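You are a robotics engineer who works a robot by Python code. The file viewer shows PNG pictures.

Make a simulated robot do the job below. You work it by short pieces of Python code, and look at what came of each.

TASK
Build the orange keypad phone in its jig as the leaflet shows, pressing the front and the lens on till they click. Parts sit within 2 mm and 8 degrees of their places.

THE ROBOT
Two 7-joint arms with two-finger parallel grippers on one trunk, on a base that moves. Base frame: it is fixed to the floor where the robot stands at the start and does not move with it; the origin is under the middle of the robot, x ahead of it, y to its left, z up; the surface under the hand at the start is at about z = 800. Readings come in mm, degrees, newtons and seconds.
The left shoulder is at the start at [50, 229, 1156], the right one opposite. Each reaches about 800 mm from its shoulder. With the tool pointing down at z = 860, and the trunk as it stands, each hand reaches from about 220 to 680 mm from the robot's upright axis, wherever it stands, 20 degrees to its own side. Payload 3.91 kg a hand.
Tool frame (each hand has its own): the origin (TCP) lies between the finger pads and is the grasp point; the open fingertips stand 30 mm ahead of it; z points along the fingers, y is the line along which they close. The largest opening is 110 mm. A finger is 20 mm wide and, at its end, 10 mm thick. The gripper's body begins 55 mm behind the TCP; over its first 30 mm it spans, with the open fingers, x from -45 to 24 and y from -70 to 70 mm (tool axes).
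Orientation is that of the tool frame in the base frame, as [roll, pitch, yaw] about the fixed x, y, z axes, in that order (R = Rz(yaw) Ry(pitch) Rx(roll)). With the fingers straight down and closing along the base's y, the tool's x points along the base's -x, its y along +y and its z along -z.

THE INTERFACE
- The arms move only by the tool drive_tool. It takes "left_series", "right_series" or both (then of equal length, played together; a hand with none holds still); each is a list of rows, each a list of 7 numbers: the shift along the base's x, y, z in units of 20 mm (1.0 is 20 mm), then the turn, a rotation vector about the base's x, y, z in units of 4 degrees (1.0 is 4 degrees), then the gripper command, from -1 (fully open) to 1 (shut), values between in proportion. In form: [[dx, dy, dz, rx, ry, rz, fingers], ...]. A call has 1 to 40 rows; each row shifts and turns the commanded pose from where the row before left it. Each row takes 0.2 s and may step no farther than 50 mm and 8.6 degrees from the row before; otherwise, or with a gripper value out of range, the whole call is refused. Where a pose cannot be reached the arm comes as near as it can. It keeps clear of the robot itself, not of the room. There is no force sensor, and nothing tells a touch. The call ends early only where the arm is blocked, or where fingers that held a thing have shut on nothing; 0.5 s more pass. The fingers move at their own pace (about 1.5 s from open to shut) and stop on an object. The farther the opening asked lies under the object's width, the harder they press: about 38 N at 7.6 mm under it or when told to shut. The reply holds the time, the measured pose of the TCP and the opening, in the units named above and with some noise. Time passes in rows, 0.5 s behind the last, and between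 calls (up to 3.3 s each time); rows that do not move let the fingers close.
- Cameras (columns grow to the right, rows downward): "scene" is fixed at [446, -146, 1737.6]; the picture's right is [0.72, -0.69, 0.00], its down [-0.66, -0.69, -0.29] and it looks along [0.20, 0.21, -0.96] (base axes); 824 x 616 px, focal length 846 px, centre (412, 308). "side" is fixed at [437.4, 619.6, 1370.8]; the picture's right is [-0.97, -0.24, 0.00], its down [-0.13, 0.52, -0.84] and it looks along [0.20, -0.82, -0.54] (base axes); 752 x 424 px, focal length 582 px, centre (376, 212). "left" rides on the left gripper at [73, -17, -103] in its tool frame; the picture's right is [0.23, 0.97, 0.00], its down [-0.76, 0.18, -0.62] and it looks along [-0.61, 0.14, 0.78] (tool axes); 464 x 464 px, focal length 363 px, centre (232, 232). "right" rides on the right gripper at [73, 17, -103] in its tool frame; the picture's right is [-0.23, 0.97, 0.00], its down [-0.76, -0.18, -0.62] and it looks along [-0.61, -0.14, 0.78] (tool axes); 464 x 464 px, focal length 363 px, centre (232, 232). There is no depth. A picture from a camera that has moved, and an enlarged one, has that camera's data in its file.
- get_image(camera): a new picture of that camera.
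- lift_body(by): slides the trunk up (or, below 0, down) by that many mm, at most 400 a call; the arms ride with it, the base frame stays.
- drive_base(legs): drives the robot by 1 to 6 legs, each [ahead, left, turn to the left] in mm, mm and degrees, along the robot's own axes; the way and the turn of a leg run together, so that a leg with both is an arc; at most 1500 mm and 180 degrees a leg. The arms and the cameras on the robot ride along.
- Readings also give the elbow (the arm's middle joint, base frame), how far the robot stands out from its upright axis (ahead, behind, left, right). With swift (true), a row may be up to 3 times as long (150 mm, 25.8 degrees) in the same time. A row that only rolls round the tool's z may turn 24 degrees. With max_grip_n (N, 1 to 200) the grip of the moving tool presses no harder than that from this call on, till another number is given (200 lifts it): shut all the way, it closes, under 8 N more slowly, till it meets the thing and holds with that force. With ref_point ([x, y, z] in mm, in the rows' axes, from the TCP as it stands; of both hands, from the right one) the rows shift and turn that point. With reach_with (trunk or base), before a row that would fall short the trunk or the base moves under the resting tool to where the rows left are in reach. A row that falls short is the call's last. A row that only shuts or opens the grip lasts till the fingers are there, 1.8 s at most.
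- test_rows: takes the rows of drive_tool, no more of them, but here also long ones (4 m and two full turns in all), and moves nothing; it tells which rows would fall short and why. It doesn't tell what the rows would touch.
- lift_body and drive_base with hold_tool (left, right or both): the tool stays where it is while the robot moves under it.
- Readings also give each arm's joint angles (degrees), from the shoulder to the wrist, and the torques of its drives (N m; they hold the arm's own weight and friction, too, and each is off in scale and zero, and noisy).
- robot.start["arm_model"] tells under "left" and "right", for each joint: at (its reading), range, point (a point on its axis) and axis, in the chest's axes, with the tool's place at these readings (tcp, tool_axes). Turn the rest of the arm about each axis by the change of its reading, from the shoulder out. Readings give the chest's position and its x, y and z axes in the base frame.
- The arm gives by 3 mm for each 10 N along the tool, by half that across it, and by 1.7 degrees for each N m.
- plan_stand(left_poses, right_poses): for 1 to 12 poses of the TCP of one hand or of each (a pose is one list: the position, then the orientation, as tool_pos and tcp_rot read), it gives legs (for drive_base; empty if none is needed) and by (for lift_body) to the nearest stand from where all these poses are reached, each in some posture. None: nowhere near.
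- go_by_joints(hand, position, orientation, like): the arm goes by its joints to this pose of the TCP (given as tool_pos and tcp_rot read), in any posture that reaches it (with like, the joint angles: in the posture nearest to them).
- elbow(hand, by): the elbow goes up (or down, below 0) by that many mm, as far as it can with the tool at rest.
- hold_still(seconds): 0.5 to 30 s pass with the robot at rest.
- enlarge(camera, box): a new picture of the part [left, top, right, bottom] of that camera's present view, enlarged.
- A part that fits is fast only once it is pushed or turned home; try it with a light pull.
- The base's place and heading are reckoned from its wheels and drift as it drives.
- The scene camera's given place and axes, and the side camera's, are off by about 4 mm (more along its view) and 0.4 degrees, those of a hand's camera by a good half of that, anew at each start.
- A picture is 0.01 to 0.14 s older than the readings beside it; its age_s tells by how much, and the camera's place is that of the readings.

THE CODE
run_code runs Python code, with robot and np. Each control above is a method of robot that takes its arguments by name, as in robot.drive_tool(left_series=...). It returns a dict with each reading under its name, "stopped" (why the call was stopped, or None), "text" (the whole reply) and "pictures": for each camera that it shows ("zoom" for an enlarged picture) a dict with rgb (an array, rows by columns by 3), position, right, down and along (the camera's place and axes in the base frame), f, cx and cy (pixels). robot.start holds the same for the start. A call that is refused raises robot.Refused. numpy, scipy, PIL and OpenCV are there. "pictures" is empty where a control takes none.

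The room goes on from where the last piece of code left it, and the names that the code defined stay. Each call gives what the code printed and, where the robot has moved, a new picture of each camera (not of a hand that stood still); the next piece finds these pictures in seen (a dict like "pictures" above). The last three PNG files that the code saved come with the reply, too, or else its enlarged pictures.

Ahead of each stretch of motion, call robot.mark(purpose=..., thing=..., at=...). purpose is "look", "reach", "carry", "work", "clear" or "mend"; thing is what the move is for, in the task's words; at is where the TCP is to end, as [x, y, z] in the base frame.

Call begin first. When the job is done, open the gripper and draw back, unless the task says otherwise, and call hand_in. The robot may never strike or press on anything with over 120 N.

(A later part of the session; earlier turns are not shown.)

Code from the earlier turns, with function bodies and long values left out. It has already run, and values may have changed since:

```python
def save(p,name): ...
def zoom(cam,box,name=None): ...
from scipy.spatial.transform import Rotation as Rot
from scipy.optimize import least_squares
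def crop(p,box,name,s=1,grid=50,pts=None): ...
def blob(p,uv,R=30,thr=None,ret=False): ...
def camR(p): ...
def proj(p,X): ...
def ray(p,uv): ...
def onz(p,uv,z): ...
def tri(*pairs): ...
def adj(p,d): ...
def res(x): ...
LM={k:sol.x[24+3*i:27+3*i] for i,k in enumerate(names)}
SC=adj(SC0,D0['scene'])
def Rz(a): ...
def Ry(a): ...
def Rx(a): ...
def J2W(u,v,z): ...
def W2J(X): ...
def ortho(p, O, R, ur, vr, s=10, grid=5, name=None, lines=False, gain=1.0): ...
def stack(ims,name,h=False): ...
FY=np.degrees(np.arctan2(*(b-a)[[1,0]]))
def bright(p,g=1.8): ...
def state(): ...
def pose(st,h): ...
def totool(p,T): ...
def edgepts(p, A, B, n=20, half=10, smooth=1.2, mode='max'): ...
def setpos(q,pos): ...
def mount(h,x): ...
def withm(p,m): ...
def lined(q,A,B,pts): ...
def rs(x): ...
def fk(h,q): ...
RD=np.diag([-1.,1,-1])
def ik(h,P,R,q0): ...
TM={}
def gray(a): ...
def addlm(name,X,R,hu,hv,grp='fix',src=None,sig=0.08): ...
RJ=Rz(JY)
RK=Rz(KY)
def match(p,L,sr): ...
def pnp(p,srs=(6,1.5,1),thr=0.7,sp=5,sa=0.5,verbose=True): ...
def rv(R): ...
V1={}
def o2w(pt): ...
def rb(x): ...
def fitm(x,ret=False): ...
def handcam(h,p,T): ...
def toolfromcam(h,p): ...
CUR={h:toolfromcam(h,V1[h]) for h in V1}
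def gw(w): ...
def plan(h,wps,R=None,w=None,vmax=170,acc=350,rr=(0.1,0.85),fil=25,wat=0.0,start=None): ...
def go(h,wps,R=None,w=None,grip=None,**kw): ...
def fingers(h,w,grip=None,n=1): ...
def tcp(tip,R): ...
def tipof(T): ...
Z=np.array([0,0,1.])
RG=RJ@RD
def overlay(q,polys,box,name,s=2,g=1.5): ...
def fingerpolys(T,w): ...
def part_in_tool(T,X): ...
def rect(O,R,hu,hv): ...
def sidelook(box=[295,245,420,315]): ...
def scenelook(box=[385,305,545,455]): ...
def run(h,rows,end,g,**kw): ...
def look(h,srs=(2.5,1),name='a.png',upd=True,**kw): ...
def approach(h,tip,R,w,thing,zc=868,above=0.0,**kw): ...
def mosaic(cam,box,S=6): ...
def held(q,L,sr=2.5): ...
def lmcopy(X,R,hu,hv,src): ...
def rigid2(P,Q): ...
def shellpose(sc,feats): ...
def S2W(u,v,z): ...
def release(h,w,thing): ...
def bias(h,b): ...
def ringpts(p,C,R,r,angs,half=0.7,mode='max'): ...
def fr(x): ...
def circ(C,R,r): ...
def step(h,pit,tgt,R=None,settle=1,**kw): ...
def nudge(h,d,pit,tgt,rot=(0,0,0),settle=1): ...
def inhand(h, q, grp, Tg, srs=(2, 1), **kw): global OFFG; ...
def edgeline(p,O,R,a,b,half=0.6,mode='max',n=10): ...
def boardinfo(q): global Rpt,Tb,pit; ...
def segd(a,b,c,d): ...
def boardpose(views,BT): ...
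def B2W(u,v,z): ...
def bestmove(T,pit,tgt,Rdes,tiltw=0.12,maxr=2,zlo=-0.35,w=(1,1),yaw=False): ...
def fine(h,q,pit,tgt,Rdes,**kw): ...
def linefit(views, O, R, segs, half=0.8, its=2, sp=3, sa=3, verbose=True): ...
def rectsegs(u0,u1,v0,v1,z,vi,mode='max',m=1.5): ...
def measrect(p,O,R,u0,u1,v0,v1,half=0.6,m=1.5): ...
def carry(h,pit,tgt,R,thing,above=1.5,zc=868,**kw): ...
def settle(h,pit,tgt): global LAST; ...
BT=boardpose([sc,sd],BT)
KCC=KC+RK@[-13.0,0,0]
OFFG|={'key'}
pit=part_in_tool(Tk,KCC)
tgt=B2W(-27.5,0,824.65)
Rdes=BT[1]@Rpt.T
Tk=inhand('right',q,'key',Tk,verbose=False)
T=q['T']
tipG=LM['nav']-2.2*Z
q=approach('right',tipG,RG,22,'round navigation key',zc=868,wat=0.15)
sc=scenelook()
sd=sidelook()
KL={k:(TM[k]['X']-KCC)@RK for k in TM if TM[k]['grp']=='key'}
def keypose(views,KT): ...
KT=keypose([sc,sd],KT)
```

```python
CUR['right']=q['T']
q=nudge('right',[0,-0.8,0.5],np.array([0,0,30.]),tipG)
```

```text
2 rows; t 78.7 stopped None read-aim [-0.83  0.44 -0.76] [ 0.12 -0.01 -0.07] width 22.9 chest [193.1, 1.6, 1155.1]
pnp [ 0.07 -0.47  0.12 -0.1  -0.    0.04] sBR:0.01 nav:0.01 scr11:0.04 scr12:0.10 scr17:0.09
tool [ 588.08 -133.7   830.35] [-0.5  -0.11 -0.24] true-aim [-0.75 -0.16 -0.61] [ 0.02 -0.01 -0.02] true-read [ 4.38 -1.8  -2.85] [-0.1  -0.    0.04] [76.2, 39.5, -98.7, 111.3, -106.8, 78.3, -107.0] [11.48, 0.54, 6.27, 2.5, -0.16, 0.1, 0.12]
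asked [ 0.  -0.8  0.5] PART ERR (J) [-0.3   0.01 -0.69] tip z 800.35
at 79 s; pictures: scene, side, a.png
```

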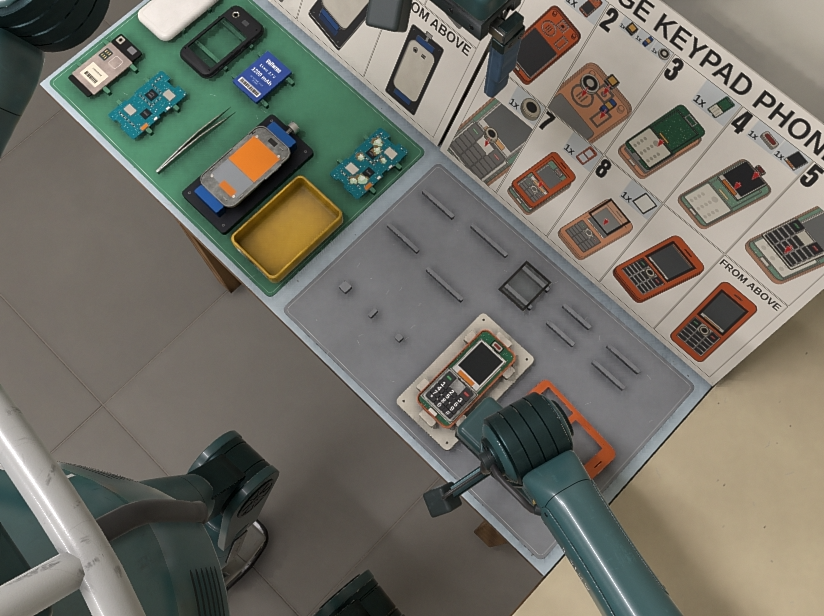

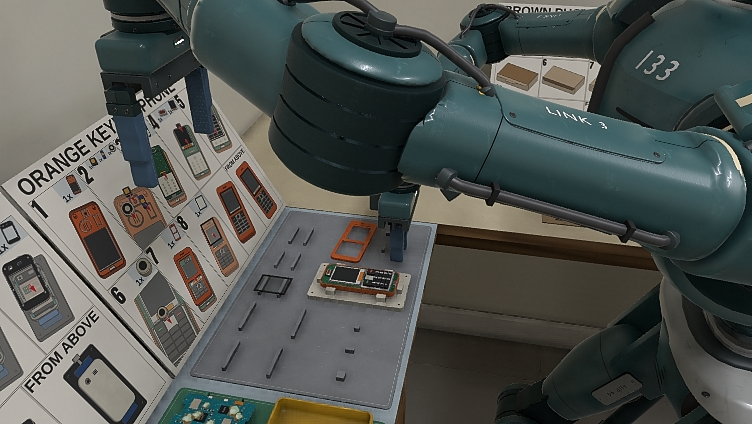

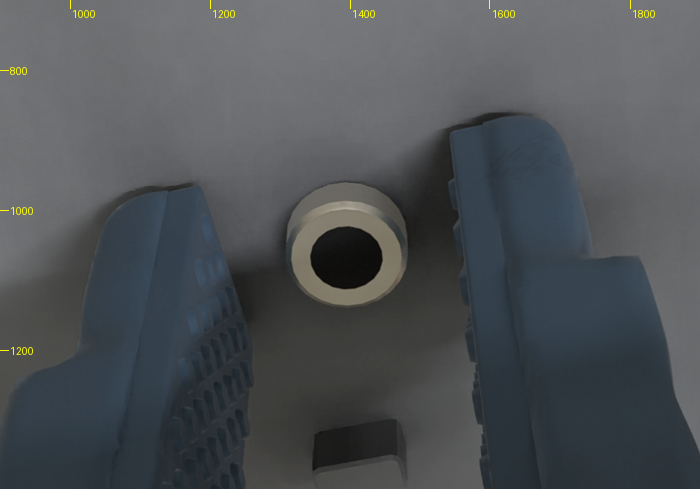

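```python
q0=q;OFFG|={'nav'};Ln=lmcopy(LM['nav'],RJ,4.5,4.25,q0)
fingers('right',0,grip=5)
q=look('right',name=None,upd=False);m=held(q,Ln)
stack([ortho(bright(p,1.3),LM['nav'],RJ,(-10,8),(-9,9),s=30,grid=2) for p in (q0,q)],'a.png',h=True)
print(part_in_tool(q['T'],LM['nav']+RJ@m[0]))
```

```text
1 rows; t 79.9 stopped None read-aim [-0.49  0.45 -0.42] [-0.   -0.   -0.04] width 11.7 chest [193.1, 1.6, 1155.1]
pnp [ 0.18 -0.38  0.05 -0.06  0.    0.02] sBR:0.01 scr11:0.04 scr12:0.08 scr17:0.04
tool [ 587.98 -133.67  830.16] [-0.56 -0.11 -0.26] true-aim [-0.32 -0.02 -0.36] [-0.06  0.   -0.02] true-read [ 4.48 -1.67 -2.94] [-0.06  0.    0.02] [76.2, 39.5, -98.8, 111.4, -106.8, 78.3, -106.9] [11.56, 0.22, 6.43, 2.0, -0.12, 0.15, 0.14]
part shift (array([-0.05,  0.08,  0.  ]), np.float32(0.9902173))
[-0.36  0.04 26.92]
at 80 s; pictures: scene, right, side, a.png
```

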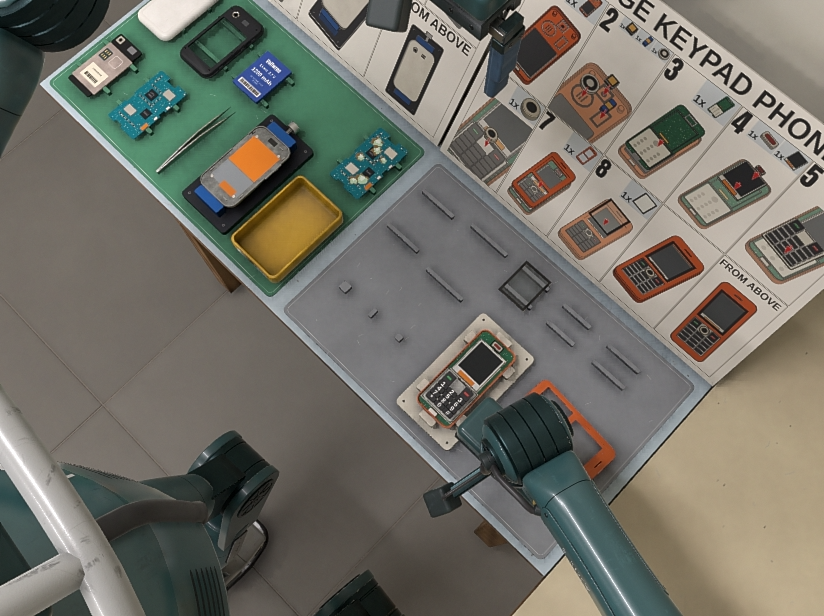

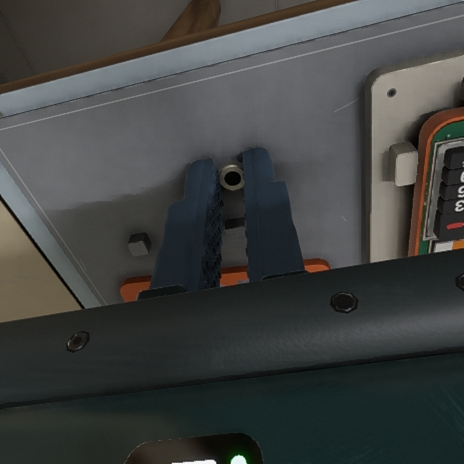

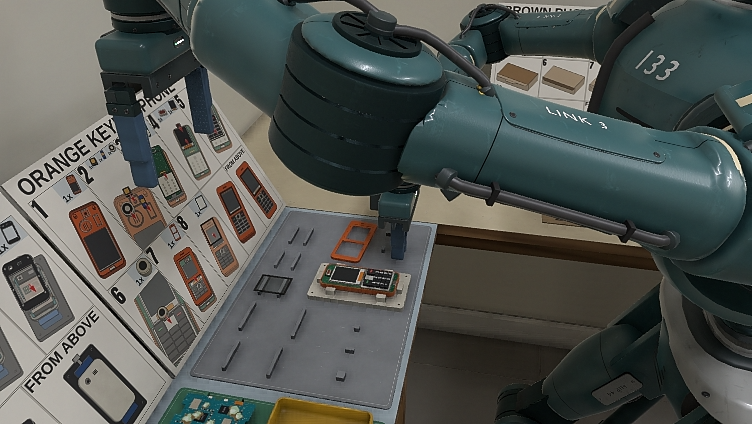

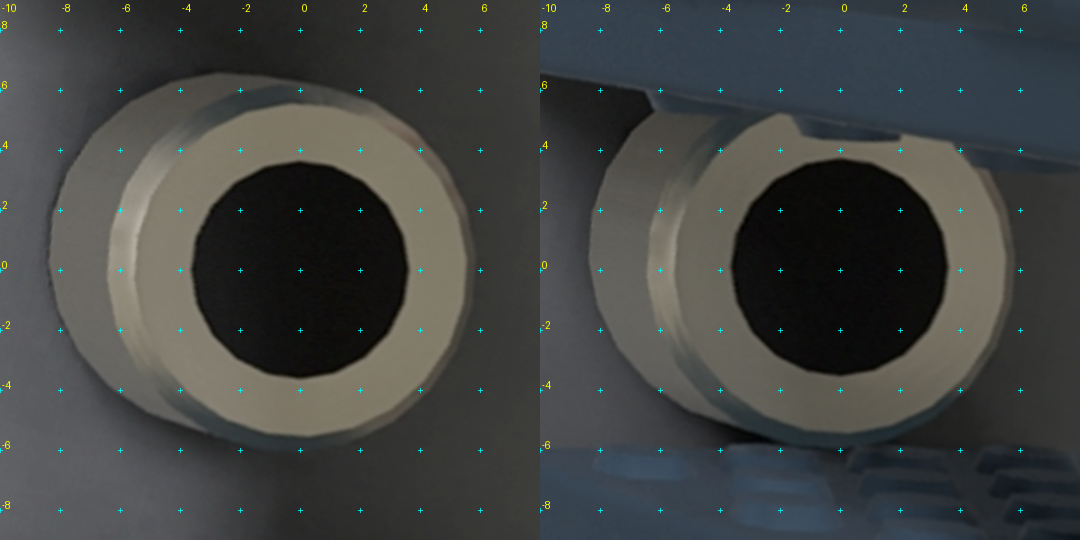

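```python
pit=part_in_tool(q['T'],LM['nav']+RJ@m[0]);CUR['right']=q['T']
tgt=KT[0]+KT[1]@[13.0,0,0];tgt[2]=825.1+30-pit[2]
bias('right',[0,0.3,0.4])
q=carry('right',pit,tgt,CUR['right'][1],'round navigation key',above=2.2,zc=870)
T=q['T'];X=T[0]+T[1]@pit
overlay(q,[(circ(X,T[1],3.62),(0,255,255))],[1200,900,1600,1200],'b.png',s=2)
```

```text
11 rows; t 82.3 stopped None read-aim [ 0.24 -1.31 -0.6 ] [ 0.46 -0.09 -0.12] width 11.7 chest [193.1, 1.6, 1155.1]
pnp [ 0.86  0.25  0.89 -0.13  0.05  0.15] sTL:0.01 sBR:0.06 scr0:0.02 scr1:0.03 scr5:0.01 scr11:0.06 scr13:0.12 ib7:0.01 Din3:0.12 ik0:0.03 ik1:0.02 ik2:0.03 ik3:0.02 ik4:0.01 ik5:0.01
tool [613.7  -38.51 857.56] [-0.23 -0.15 -0.23] true-aim [ 1.04 -1.12  0.26] [ 0.33 -0.04  0.03] true-read [ 5.1  -1.01 -2.14] [-0.13  0.05  0.15] [78.4, 22.2, -95.2, 99.5, -102.5, 82.6, -102.8] [13.23, -1.38, 6.84, 1.38, -0.16, 0.13, 0.05]
PART ERR (J) [ 1.02 -1.    2.46] tip z 827.56
at 82 s; pictures: scene, right, side, a.png, b.png
```

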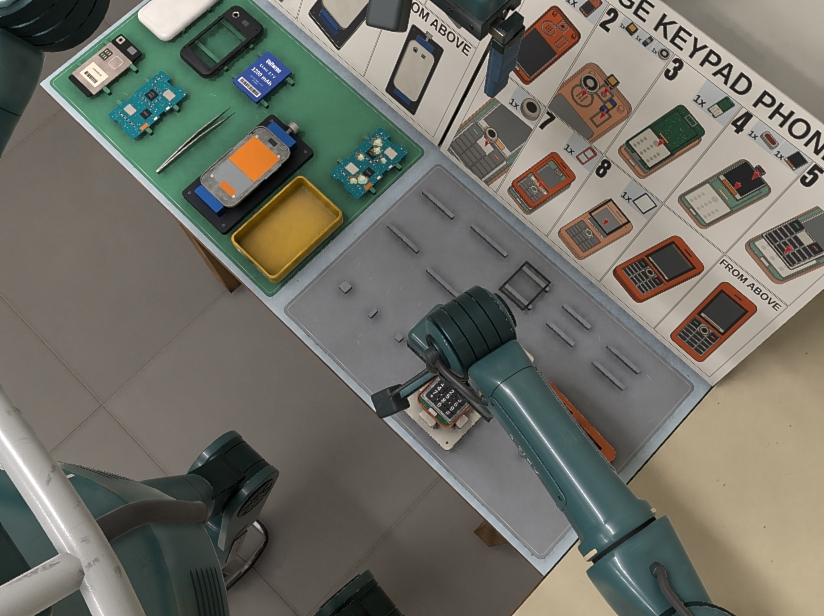

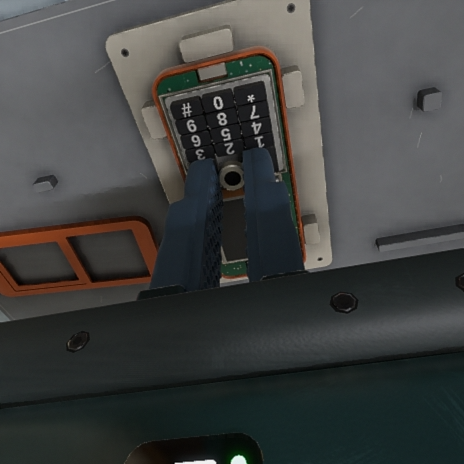

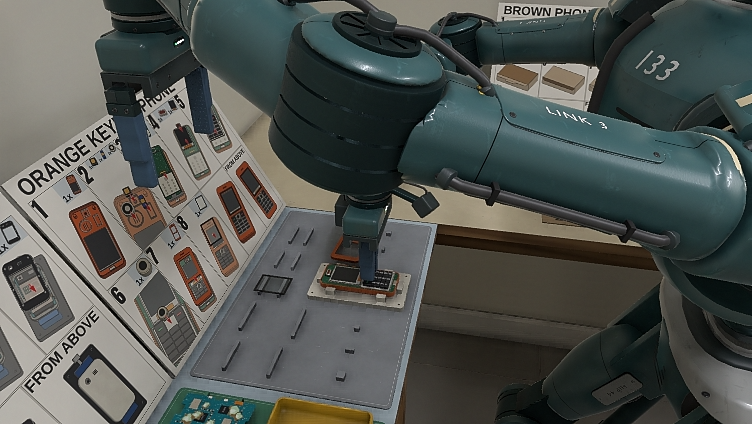

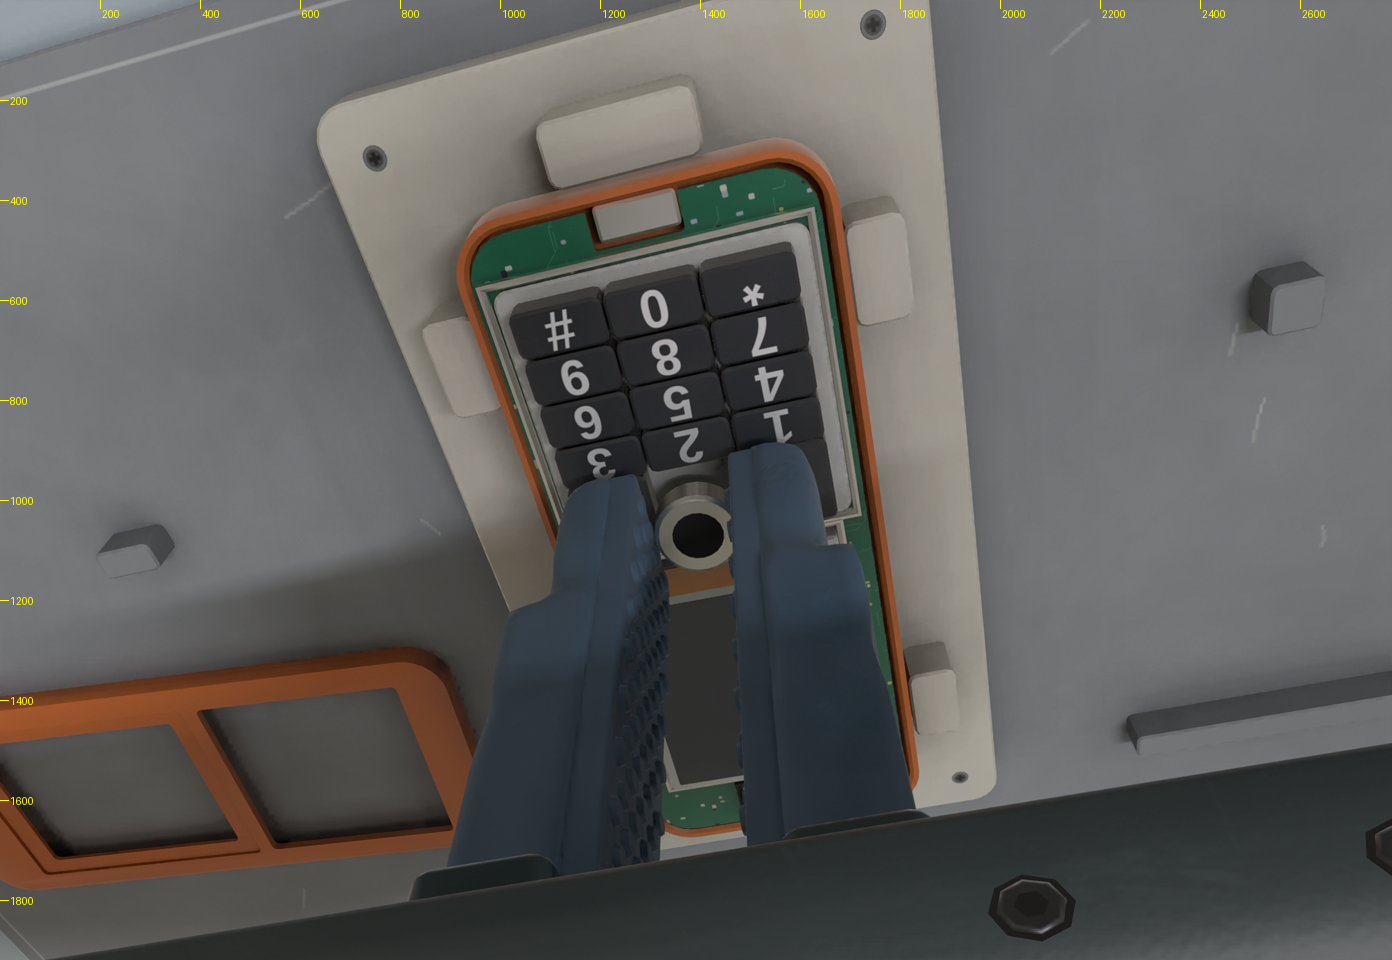

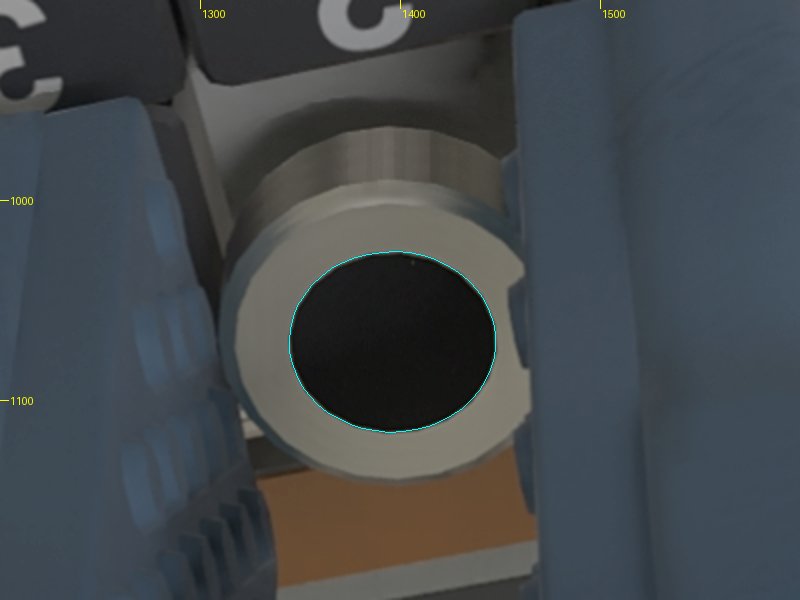

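```python
CUR['right']=q['T']
q=nudge('right',[-0.95,0.85,-2.2],pit,tgt,settle=2)
T=q['T'];X=T[0]+T[1]@pit
overlay(q,[(circ(X,T[1],3.62),(0,255,255))],[1200,900,1600,1200],'a.png',s=2)
```

```text
3 rows; t 83.0 stopped None read-aim [-0.15 -1.04  0.44] [ 0.13 -0.05 -0.15] width 11.7 chest [193.1, 1.6, 1155.1]
pnp [ 0.27  1.35 -0.76 -0.06  0.08  0.16] sTL:0.01 sBL:0.02 sBR:0.08 scr0:0.05 scr1:0.05 scr5:0.04 scr11:0.13 ib7:0.04 Din3:0.08 ik0:0.03 ik1:0.02 ik2:0.03 ik3:0.00 ik4:0.01 ik5:0.02
tool [612.77 -37.25 854.96] [-0.16 -0.12 -0.22] true-aim [ 0.01  0.4  -0.4 ] [0.07 0.03 0.02] true-read [ 4.47  0.25 -3.84] [-0.06  0.08  0.16] [78.2, 22.0, -95.4, 99.4, -102.8, 82.4, -102.6] [12.66, -0.36, 6.68, 1.81, -0.14, 0.09, 0.07]
asked [-0.95  0.85 -2.2 ] PART ERR (J) [ 0.12  0.32 -0.14] tip z 824.96
at 83 s; pictures: scene, side, a.png
```

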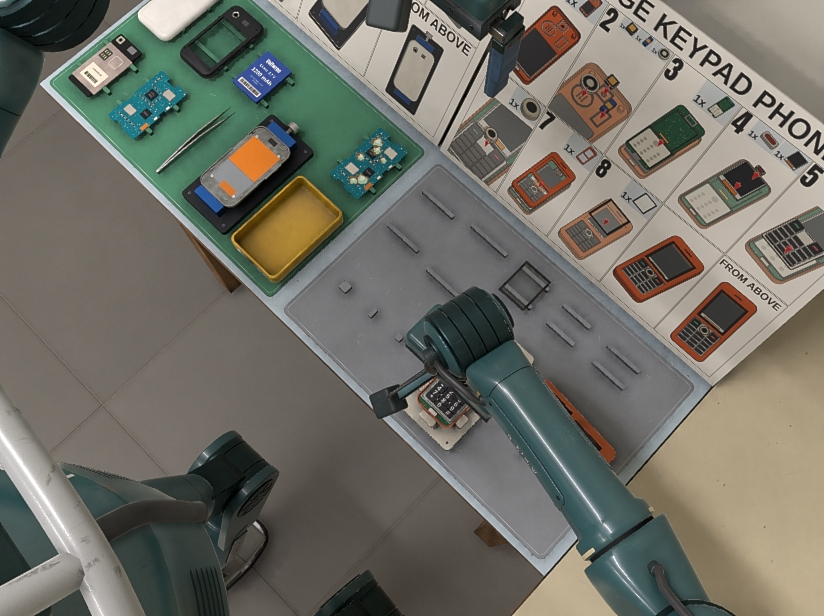

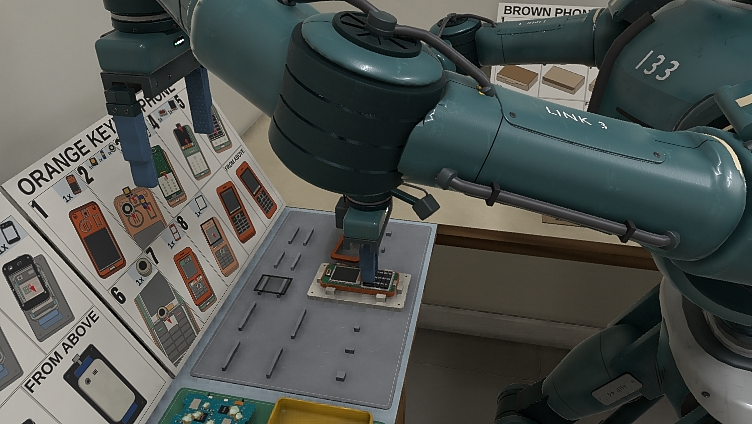

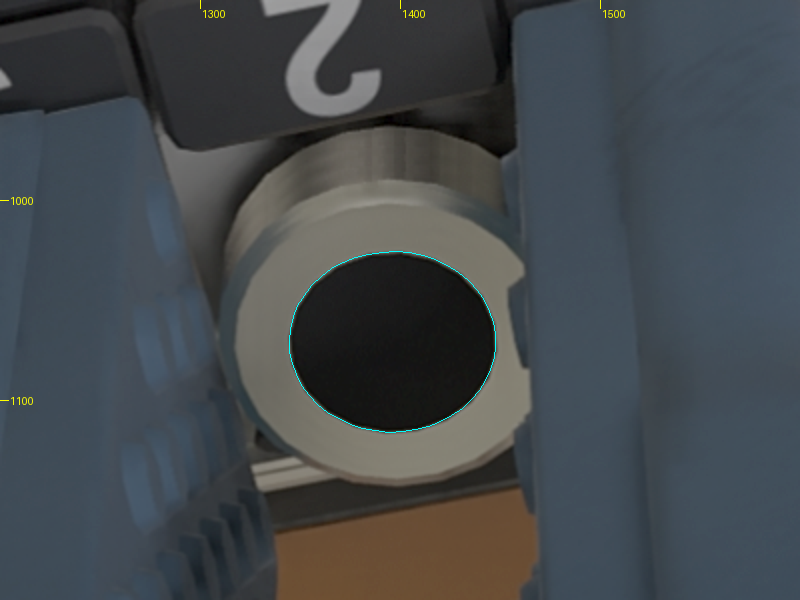

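```python
q=release('right',18,'round navigation key')
X=KT[0]+KT[1]@[13.1,0.3,0.3]
overlay(q,[(circ(X,RJ,3.62),(0,255,255)),(circ(X,RJ,5.55),(0,255,255))],[1200,900,1600,1200],'a.png',s=2)
RF_=Rz(FY)
for p in (SC,V1['right']):
    print('key window',measrect(p,LM['slot'],RF_,-97.6,-57.9,-19.3,19.3,m=3),'screen window',measrect(p,LM['slot']-0.7*Z,RF_,-51,-9.2,-16.4,16.4,m=3),'outline',measrect(p,LM['slot']-0.5*Z,RF_,-107.3,6.9,-25,24.9,m=10))
for v in (-19.3,19.3):
    a=edgeline(SC,LM['slot'],RF_,(-95,v),(-60,v));print(np.polyfit(a[:,0],a[:,1],1)*[57.3,1])
a=edgeline(SC,LM['slot'],RF_,(-98,24.7),(-2,24.7),n=30);print(np.polyfit(a[:,0],a[:,1],1)*[57.3,1])
a=edgeline(SC,LM['slot'],RF_,(-98,-26),(-2,-26),n=30);print(np.polyfit(a[:,0],a[:,1],1)*[57.3,1])
```

```text
1 rows; t 83.6 stopped None read-aim [ 0.14 -0.23 -0.57] [ 0.06 -0.08 -0.16] width 18.3 chest [193.1, 1.7, 1155.1]
pnp [-0.34 -0.22  0.4  -0.08  0.09  0.15] sBL:0.02 sBR:0.08 scr0:0.05 scr1:0.02 scr5:0.06 scr11:0.13 ib7:0.04 Din3:0.08 ik0:0.03 ik1:0.02 ik2:0.03 ik3:0.01 ik4:0.01 ik5:0.01
tool [612.43 -37.78 854.81] [-0.18 -0.12 -0.23] true-aim [-0.33 -0.42 -0.26] [-0.02  0.01 -0.02] true-read [ 3.83 -1.38 -2.69] [-0.08  0.09  0.15] [78.1, 22.1, -95.4, 99.5, -102.9, 82.4, -102.6] [12.86, -1.11, 6.84, 1.51, -0.04, 0.08, 0.04]
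key window [-97.69 -57.81 -19.49  19.4 ] screen window [-51.09  -9.07 -16.49  16.49] outline [-107.25    6.64  -24.65   24.71]
key window [-97.7  -57.85 -19.51  19.36] screen window [-51.08  -9.09 -16.51  16.51] outline [-107.1     6.64  -24.64   24.67]
[  0.04 -19.44]
[ 0.07 19.47]
[ 0.08 24.64]
[  0.15 -25.9 ]
at 84 s; pictures: scene, right, side, a.png
```

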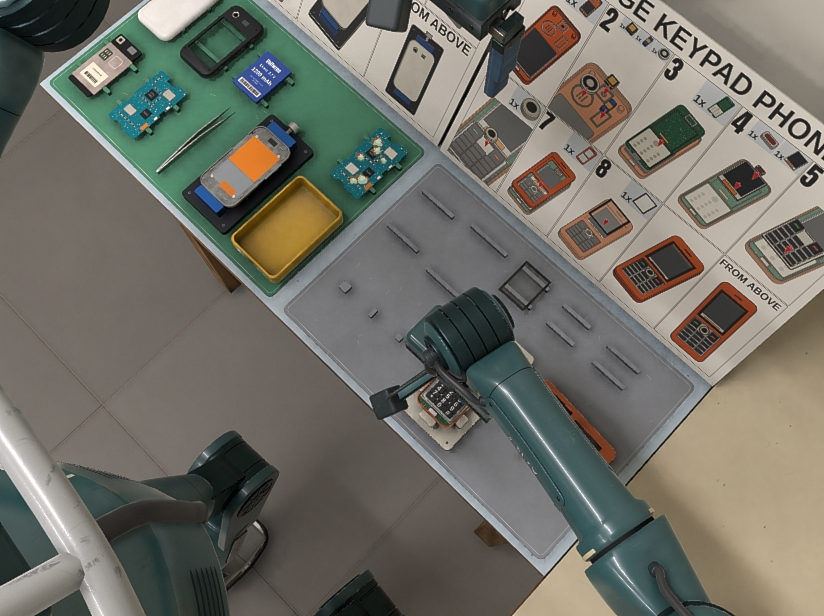

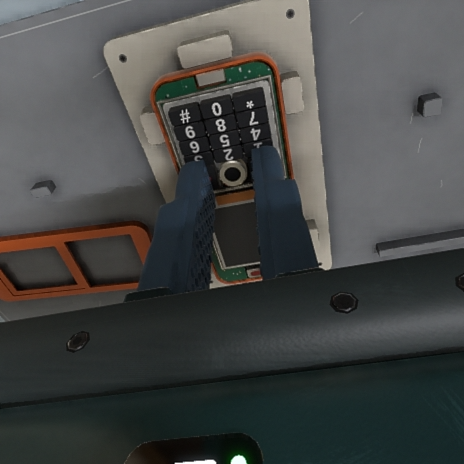

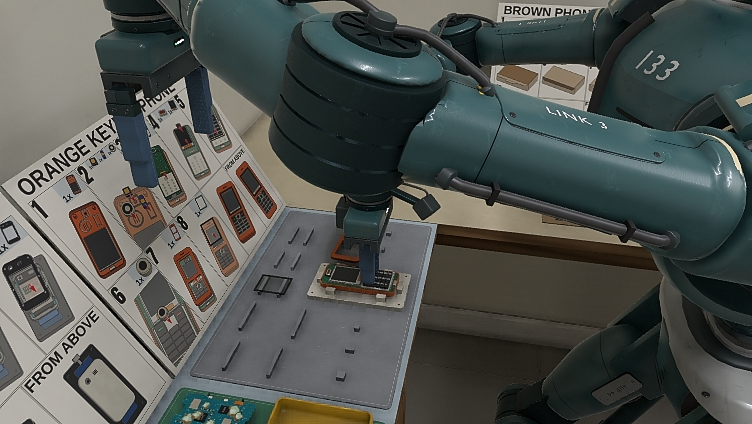

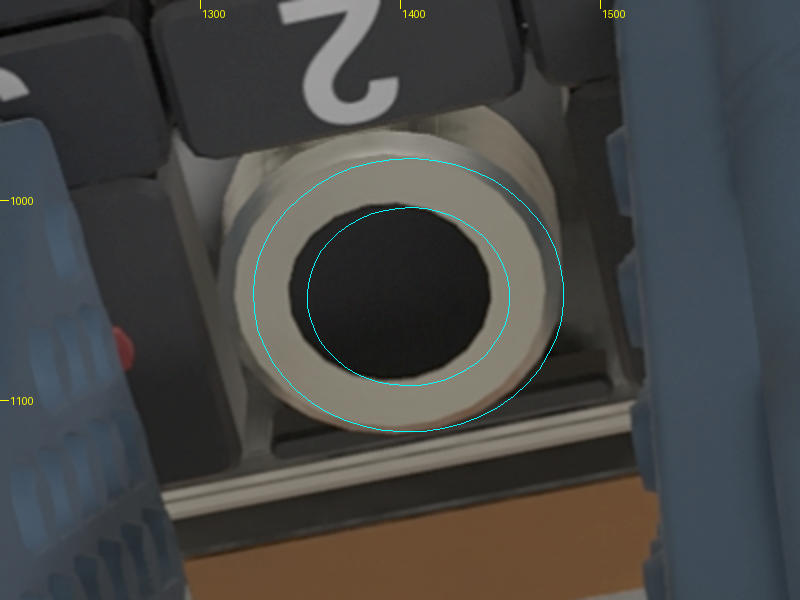

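```python
FY=-92.63;RF_=Rz(FY);FC=LM['slot']+RF_@[-50.27,0.06,0]
tipG=FC-2.6*Z
CUR['right']=q['T'];bias('right',[0.3,-0.3,-0.4])
q=approach('right',tipG,RF_@RD,61,'orange front',zc=872,wat=0.1,above=0.4)
print('tip in front frame',(tipof(q['T'])-FC)@RF_,rv(RF_.T@q['T'][1]@RD))
sc=scenelook();sd=sidelook()
stack([ortho(p,J2W(0,0,824.3),RJ,(-62,62),(-30,30),s=10,gain=1.2) for p in (sc,sd)],'b.png')
```

```text
25 rows; t 88.7 stopped None read-aim [0.36 0.6  1.25] [0.02 0.4  0.13] width 61.1 chest [193.0, -0.2, 1155.4]
pnp [0.37 0.1  0.02 0.03 0.   0.08] slot:0.06 scr12:0.05
tool [ 668.98 -151.48  832.18] [ -0.29   0.34 -94.5 ] true-aim [0.84 0.72 1.22] [0.05 0.4  0.21] true-read [ 4.78 -1.08 -3.02] [0.03 0.   0.08] [73.3, 36.2, -90.4, 93.5, -104.0, 80.8, -28.7] [12.96, 0.03, 6.67, 1.82, -0.18, 0.11, 0.06]
TIP ERR (tool-ish J) [0.65 0.72 1.62]
tip in front frame [-0.77  0.59 -0.98] [-0.4   0.03  0.21]
at 89 s; pictures: scene, right, side, a.png, b.png
```

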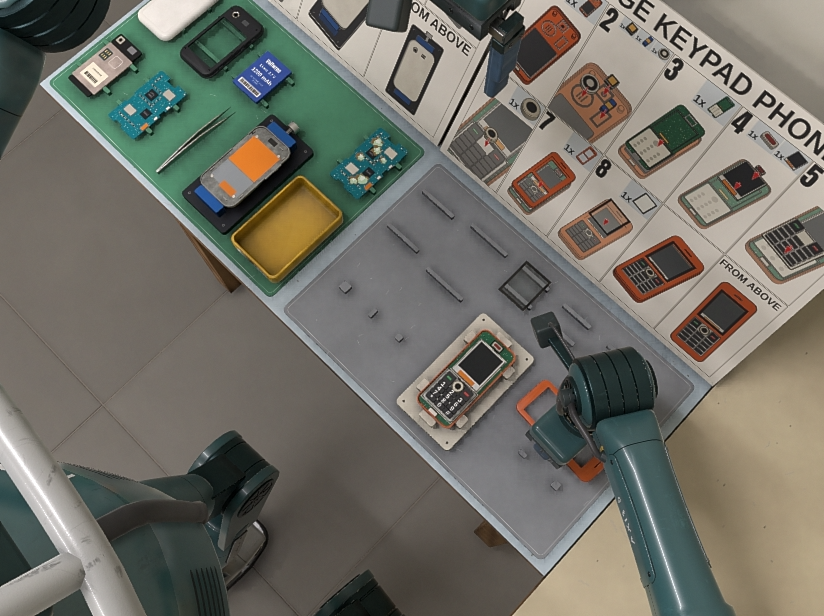

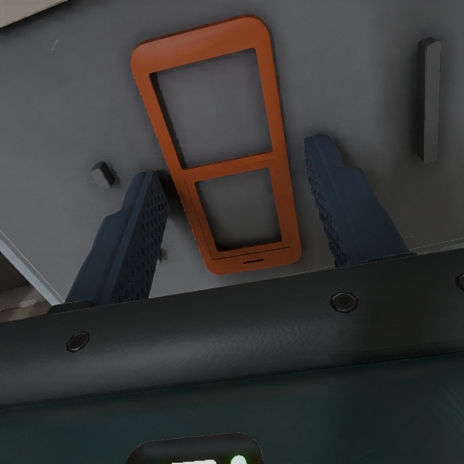

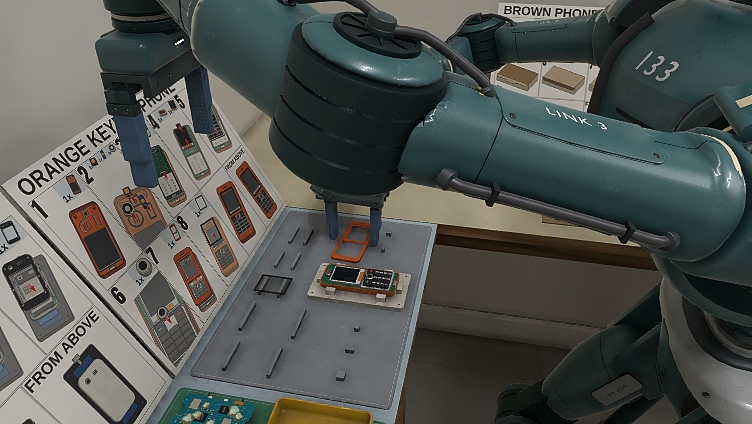

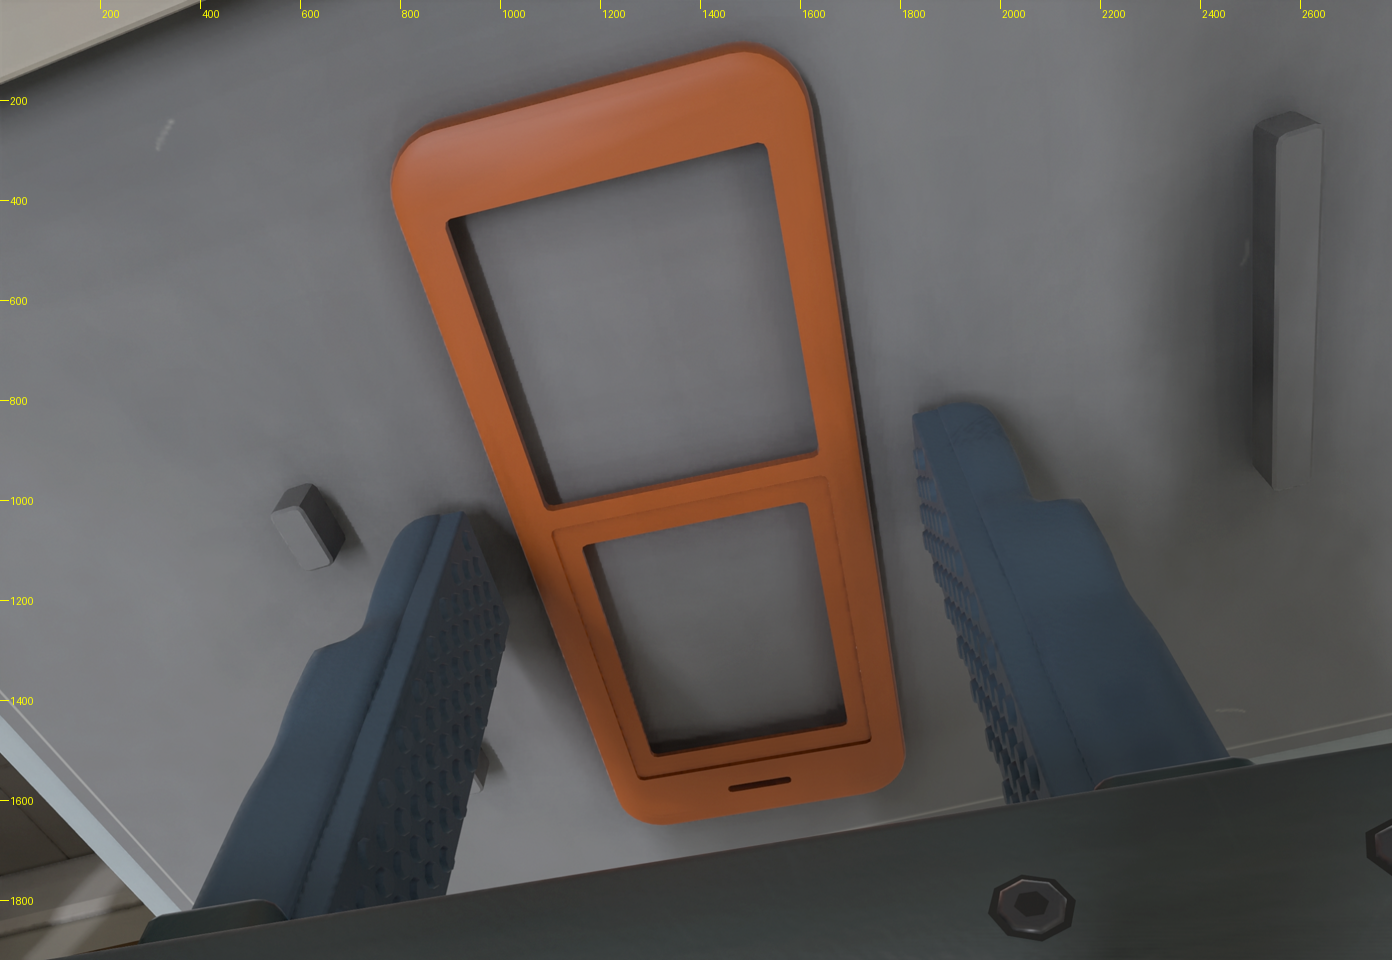

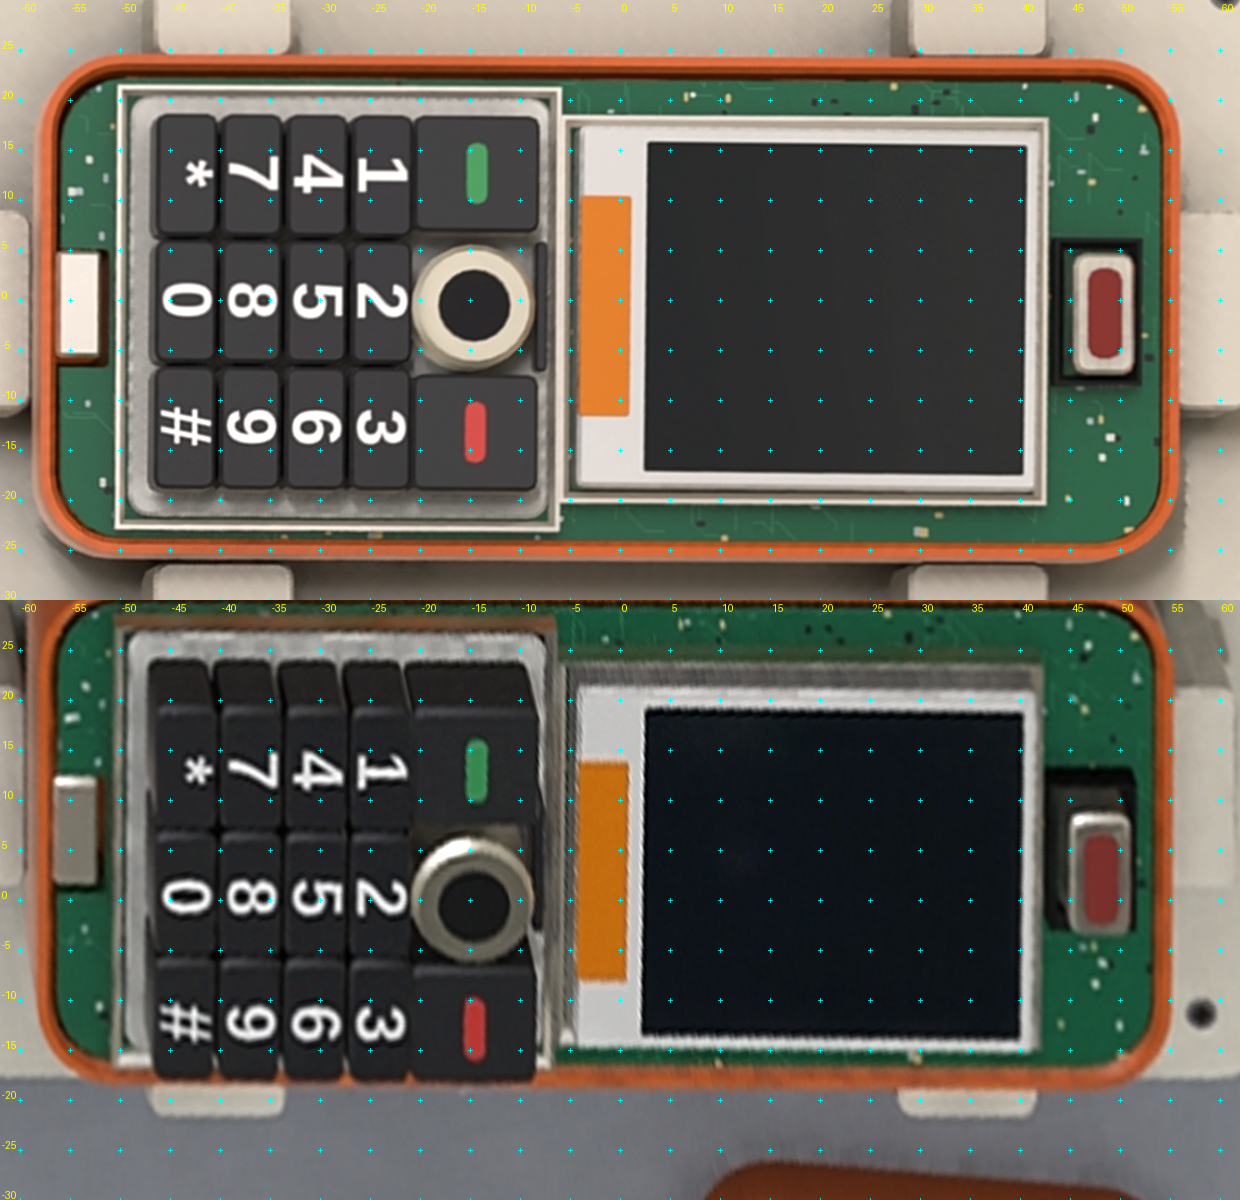

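```python
FSEG=[((-47.42,17,0),(-47.42,-17,0),'max',[0]),((-10,19.4,0),(-45,19.4,0),'max',[0]),((-0.82,14,-0.7),(-0.82,-14,-0.7),'max',[0]),((39,16.47,-0.7),(1,16.47,-0.7),'max',[0]),
      ((-48,-24.68,-0.5),(-14,-24.68,-0.5),'max',[0]),((56.9,-16,-0.5),(56.9,16,-0.5),'max',[0])]
O,R=linefit([q],FC,RF_,FSEG+[((20,-24.68,-0.5),(48,-24.68,-0.5),'max',[0])],half=0.6);print('front seen vs known',(O-FC)@RF_,rv(RF_.T@R))
def shellpose2(sc,guess):
    segs=[((-28,25.05),(-5,25.05)),((5,25.05),(26,25.05)),((-28,-25.6),(-5,-25.6)),((5,-25.6),(26,-25.6)),((57.2,11),(57.2,16)),((57.2,-16),(57.2,-12)),((57.2,-8),(57.2,8))]
    t,th=guess;Rr=Rz(th);A=[];b=[]
    for a,c in segs:
        m0=np.median(edgeline(SC,J2W(0,0,819),RJ,a,c,0.5),0);m1=np.median(edgeline(sc,J2W(t[0],t[1],819),RJ@Rr,a,c,0.5),0)
        if a[1]==c[1]: A.append([0,1,np.radians(m0[0])]);b.append(m1[1]-m0[1])
        else: A.append([1,0,-np.radians(m0[1])]);b.append(m1[0]-m0[0])
    x=np.linalg.lstsq(np.array(A),np.array(b),rcond=None)[0];print('shell',t+x[:2],th+x[2],np.array(A)@x-b);return t+x[:2],th+x[2]
SH=shellpose2(sc,(np.array([0,-0.05]),-0.25));SH=shellpose2(sc,SH)
print('port',match(sc,lmcopy(J2W(-53.5,0,819),RJ,2.5,5.5,SC),2)[:2])
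KT=keypose([sc,sd],KT)
Ln2=dict(TM['nav']);Ln2['X']=KT[0]+KT[1]@[12.7,-0.3,0.3];a,b=match(sc,Ln2,2),match(sd,Ln2,2);print('nav',(tri((sc,a[2]),(sd,b[2]))[0]-KT[0])@KT[1])
SCK,SDK=sc,sd
ortho(sc,S2W(-0.1,0,819),RJ@Rz(SH[1]),(-62,62),(-30,30),s=12,gain=1.2,name='b.png')
CUR['right']=q['T']
q=nudge('right',[-0.55,-0.5,-1.7],np.array([0,0,30.]),tipG)
O,R=linefit([q],FC,RF_,FSEG+[((20,-24.68,-0.5),(48,-24.68,-0.5),'max',[0])],half=0.6);print('front seen vs known',(O-FC)@RF_,rv(RF_.T@R),'tip in front',(tipof(q['T'])-O)@R)
```

```text
edge residual px [-0.1   0.03  1.2   0.03  0.1   0.02  0.75]
front seen vs known [-0.04 -0.15  0.06] [-0.07  0.03  0.1 ]
shell [ 0.07 -0.09] -0.27903835405047245 [-0.01 -0.    0.01 -0.   -0.02 -0.01  0.02]
shell [ 0.07 -0.09] -0.2789904486088651 [ 0. -0.  0.  0. -0.  0.  0.]
port (array([0.06, 0.18, 0.  ]), np.float32(0.96784014))
keypad 16 [-27.32  -0.18 824.07] [ 0.09 -0.05 -0.37]
nav [12.74 -0.32  0.31]
2 rows; t 89.2 stopped None read-aim [-0.23 -0.52  0.62] [-0.03 -0.   -0.08] width 61.1 chest [193.0, -0.2, 1155.4]
pnp [ 0.    0.15 -0.91  0.05 -0.01  0.03] slot:0.11 scr12:0.05 scr16:0.05
tool [ 668.25 -152.26  830.12] [ -0.27   0.36 -94.55] true-aim [-0.18 -0.28 -0.36] [ 0.02 -0.01 -0.06] true-read [ 4.35 -0.96 -3.98] [ 0.05 -0.01  0.03] [73.0, 36.3, -90.5, 93.5, -104.2, 80.6, -28.7] [12.89, 0.21, 7.04, 1.57, -0.17, 0.0, 0.09]
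asked [-0.55 -0.5  -1.7 ] PART ERR (J) [-0.1  -0.02 -0.43] tip z 800.12
edge residual px [-0.09 -0.    1.4   0.2   0.11  0.05  1.26]
front seen vs known [-0.03 -0.14  0.17] [-0.09  0.06  0.03] tip in front [ 0.06  0.05 -3.2 ]
at 89 s; pictures: scene, side, b.png, a.png
```

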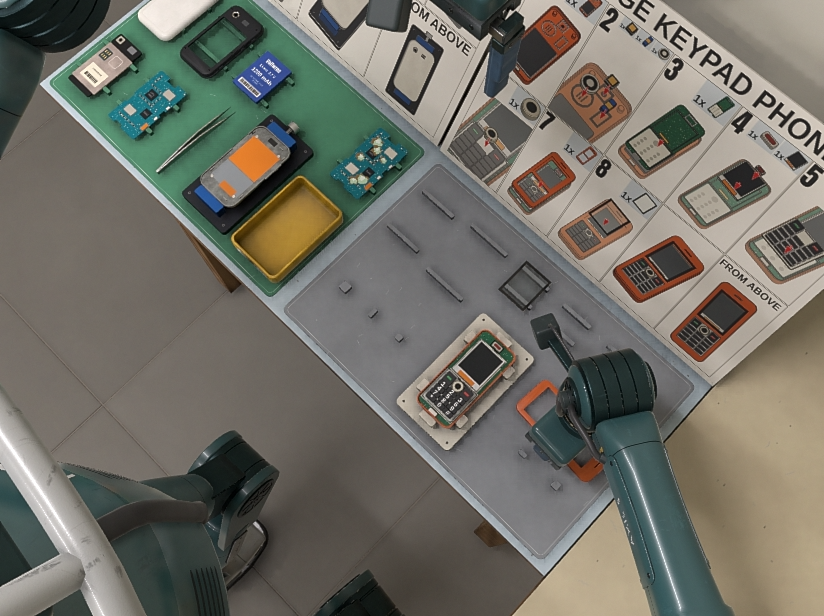

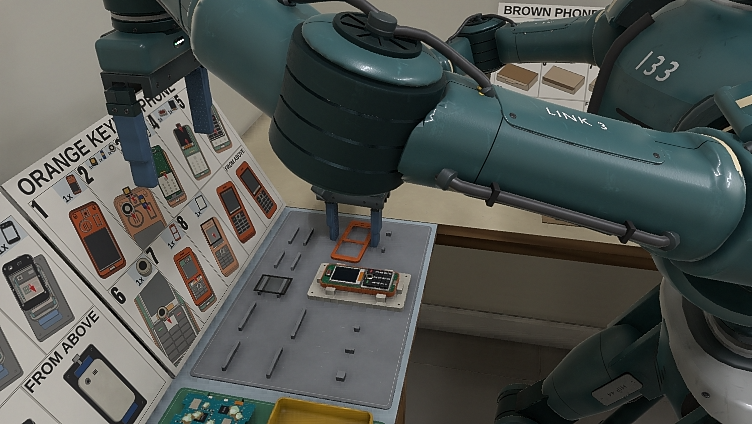

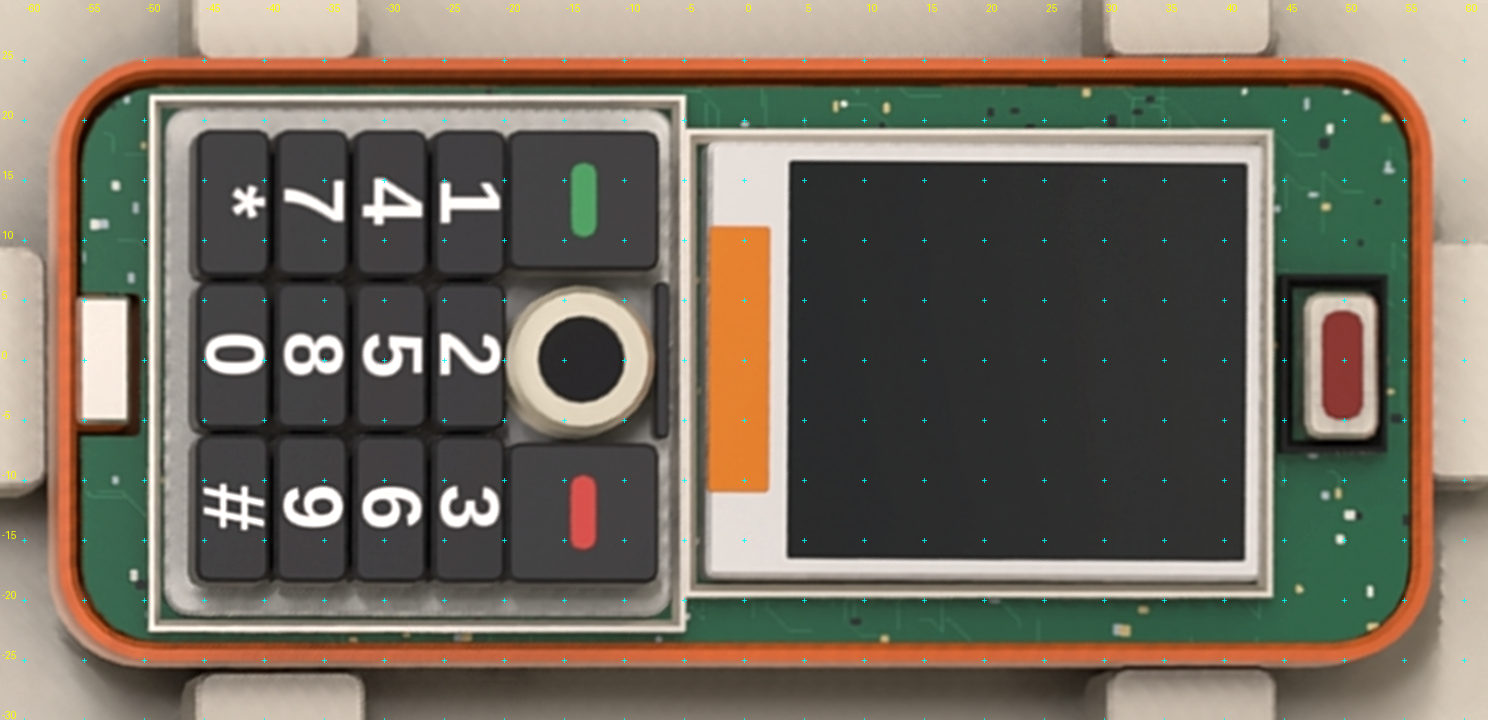

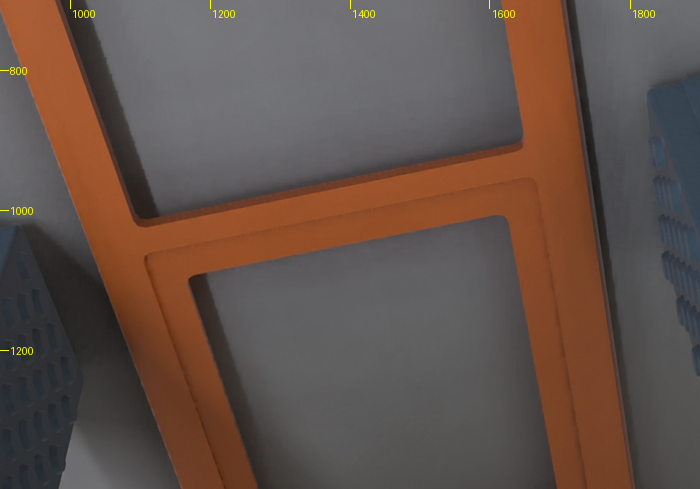

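```python
q0=q;OFFG|={'front'}
FSEG=[((-47.42,17,0),(-47.42,-17,0),'max',[0]),((-10,19.4,0),(-45,19.4,0),'max',[0]),((-0.82,14,-0.7),(-0.82,-14,-0.7),'max',[0]),((39,16.47,-0.7),(1,16.47,-0.7),'max',[0]),
      ((-48,-24.75,-0.5),(-14,-24.75,-0.5),'max',[0]),((56.9,-16,-0.5),(56.9,14,-0.5),'max',[0])]
O,R=linefit([q0],FC,RF_,FSEG,half=0.6);print('before',(O-FC)@RF_,rv(RF_.T@R));FCAL=((FC-O)@R,R.T@RF_)
def frontpose(q,O,R,half=0.7,verbose=False):
    R0=R@FCAL[1].T;O,R=linefit([q],O-R0@FCAL[0],R0,FSEG,half=half,verbose=verbose);return O+R@FCAL[0],R@FCAL[1]
fingers('right',0,grip=18)
q=look('right',name=None,upd=False)
O,R=frontpose(q,FC,RF_,verbose=True);print('after',(O-FC)@RF_,rv(RF_.T@R))
pit=part_in_tool(q['T'],O);Rpt=q['T'][1].T@R;print(pit,rv(RD@Rpt))
```

```text
edge residual px [-0.22  0.03  0.75  0.19  0.22  0.03]
before [ 0.03 -0.14 -0.03] [-0.17 -0.07  0.04]
1 rows; t 90.4 stopped None read-aim [-0.   -0.32  0.78] [-0.05  0.01 -0.03] width 49.9 chest [193.0, -0.2, 1155.4]
pnp [ 0.1   0.22 -0.71  0.04  0.01  0.06] scr12:0.03 scr16:0.04
tool [ 668.45 -152.23  830.24] [ -0.3    0.36 -94.52] true-aim [ 0.15 -0.04  0.02] [-0.01  0.02  0.03] true-read [ 4.45 -0.93 -3.76] [0.04 0.01 0.06] [73.0, 36.3, -90.5, 93.5, -104.2, 80.6, -28.8] [13.4, 0.54, 6.65, 2.08, -0.12, 0.13, 0.08]
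edge residual px [-0.21  0.03  0.64  0.01  0.13  0.15]
after [-0.05  0.27  0.32] [ 0.06 -0.04  0.07]
[ 0.05  0.16 26.77] [ 0.48 -0.07 -0.12]
at 90 s; pictures: scene, right, side, a.png
```

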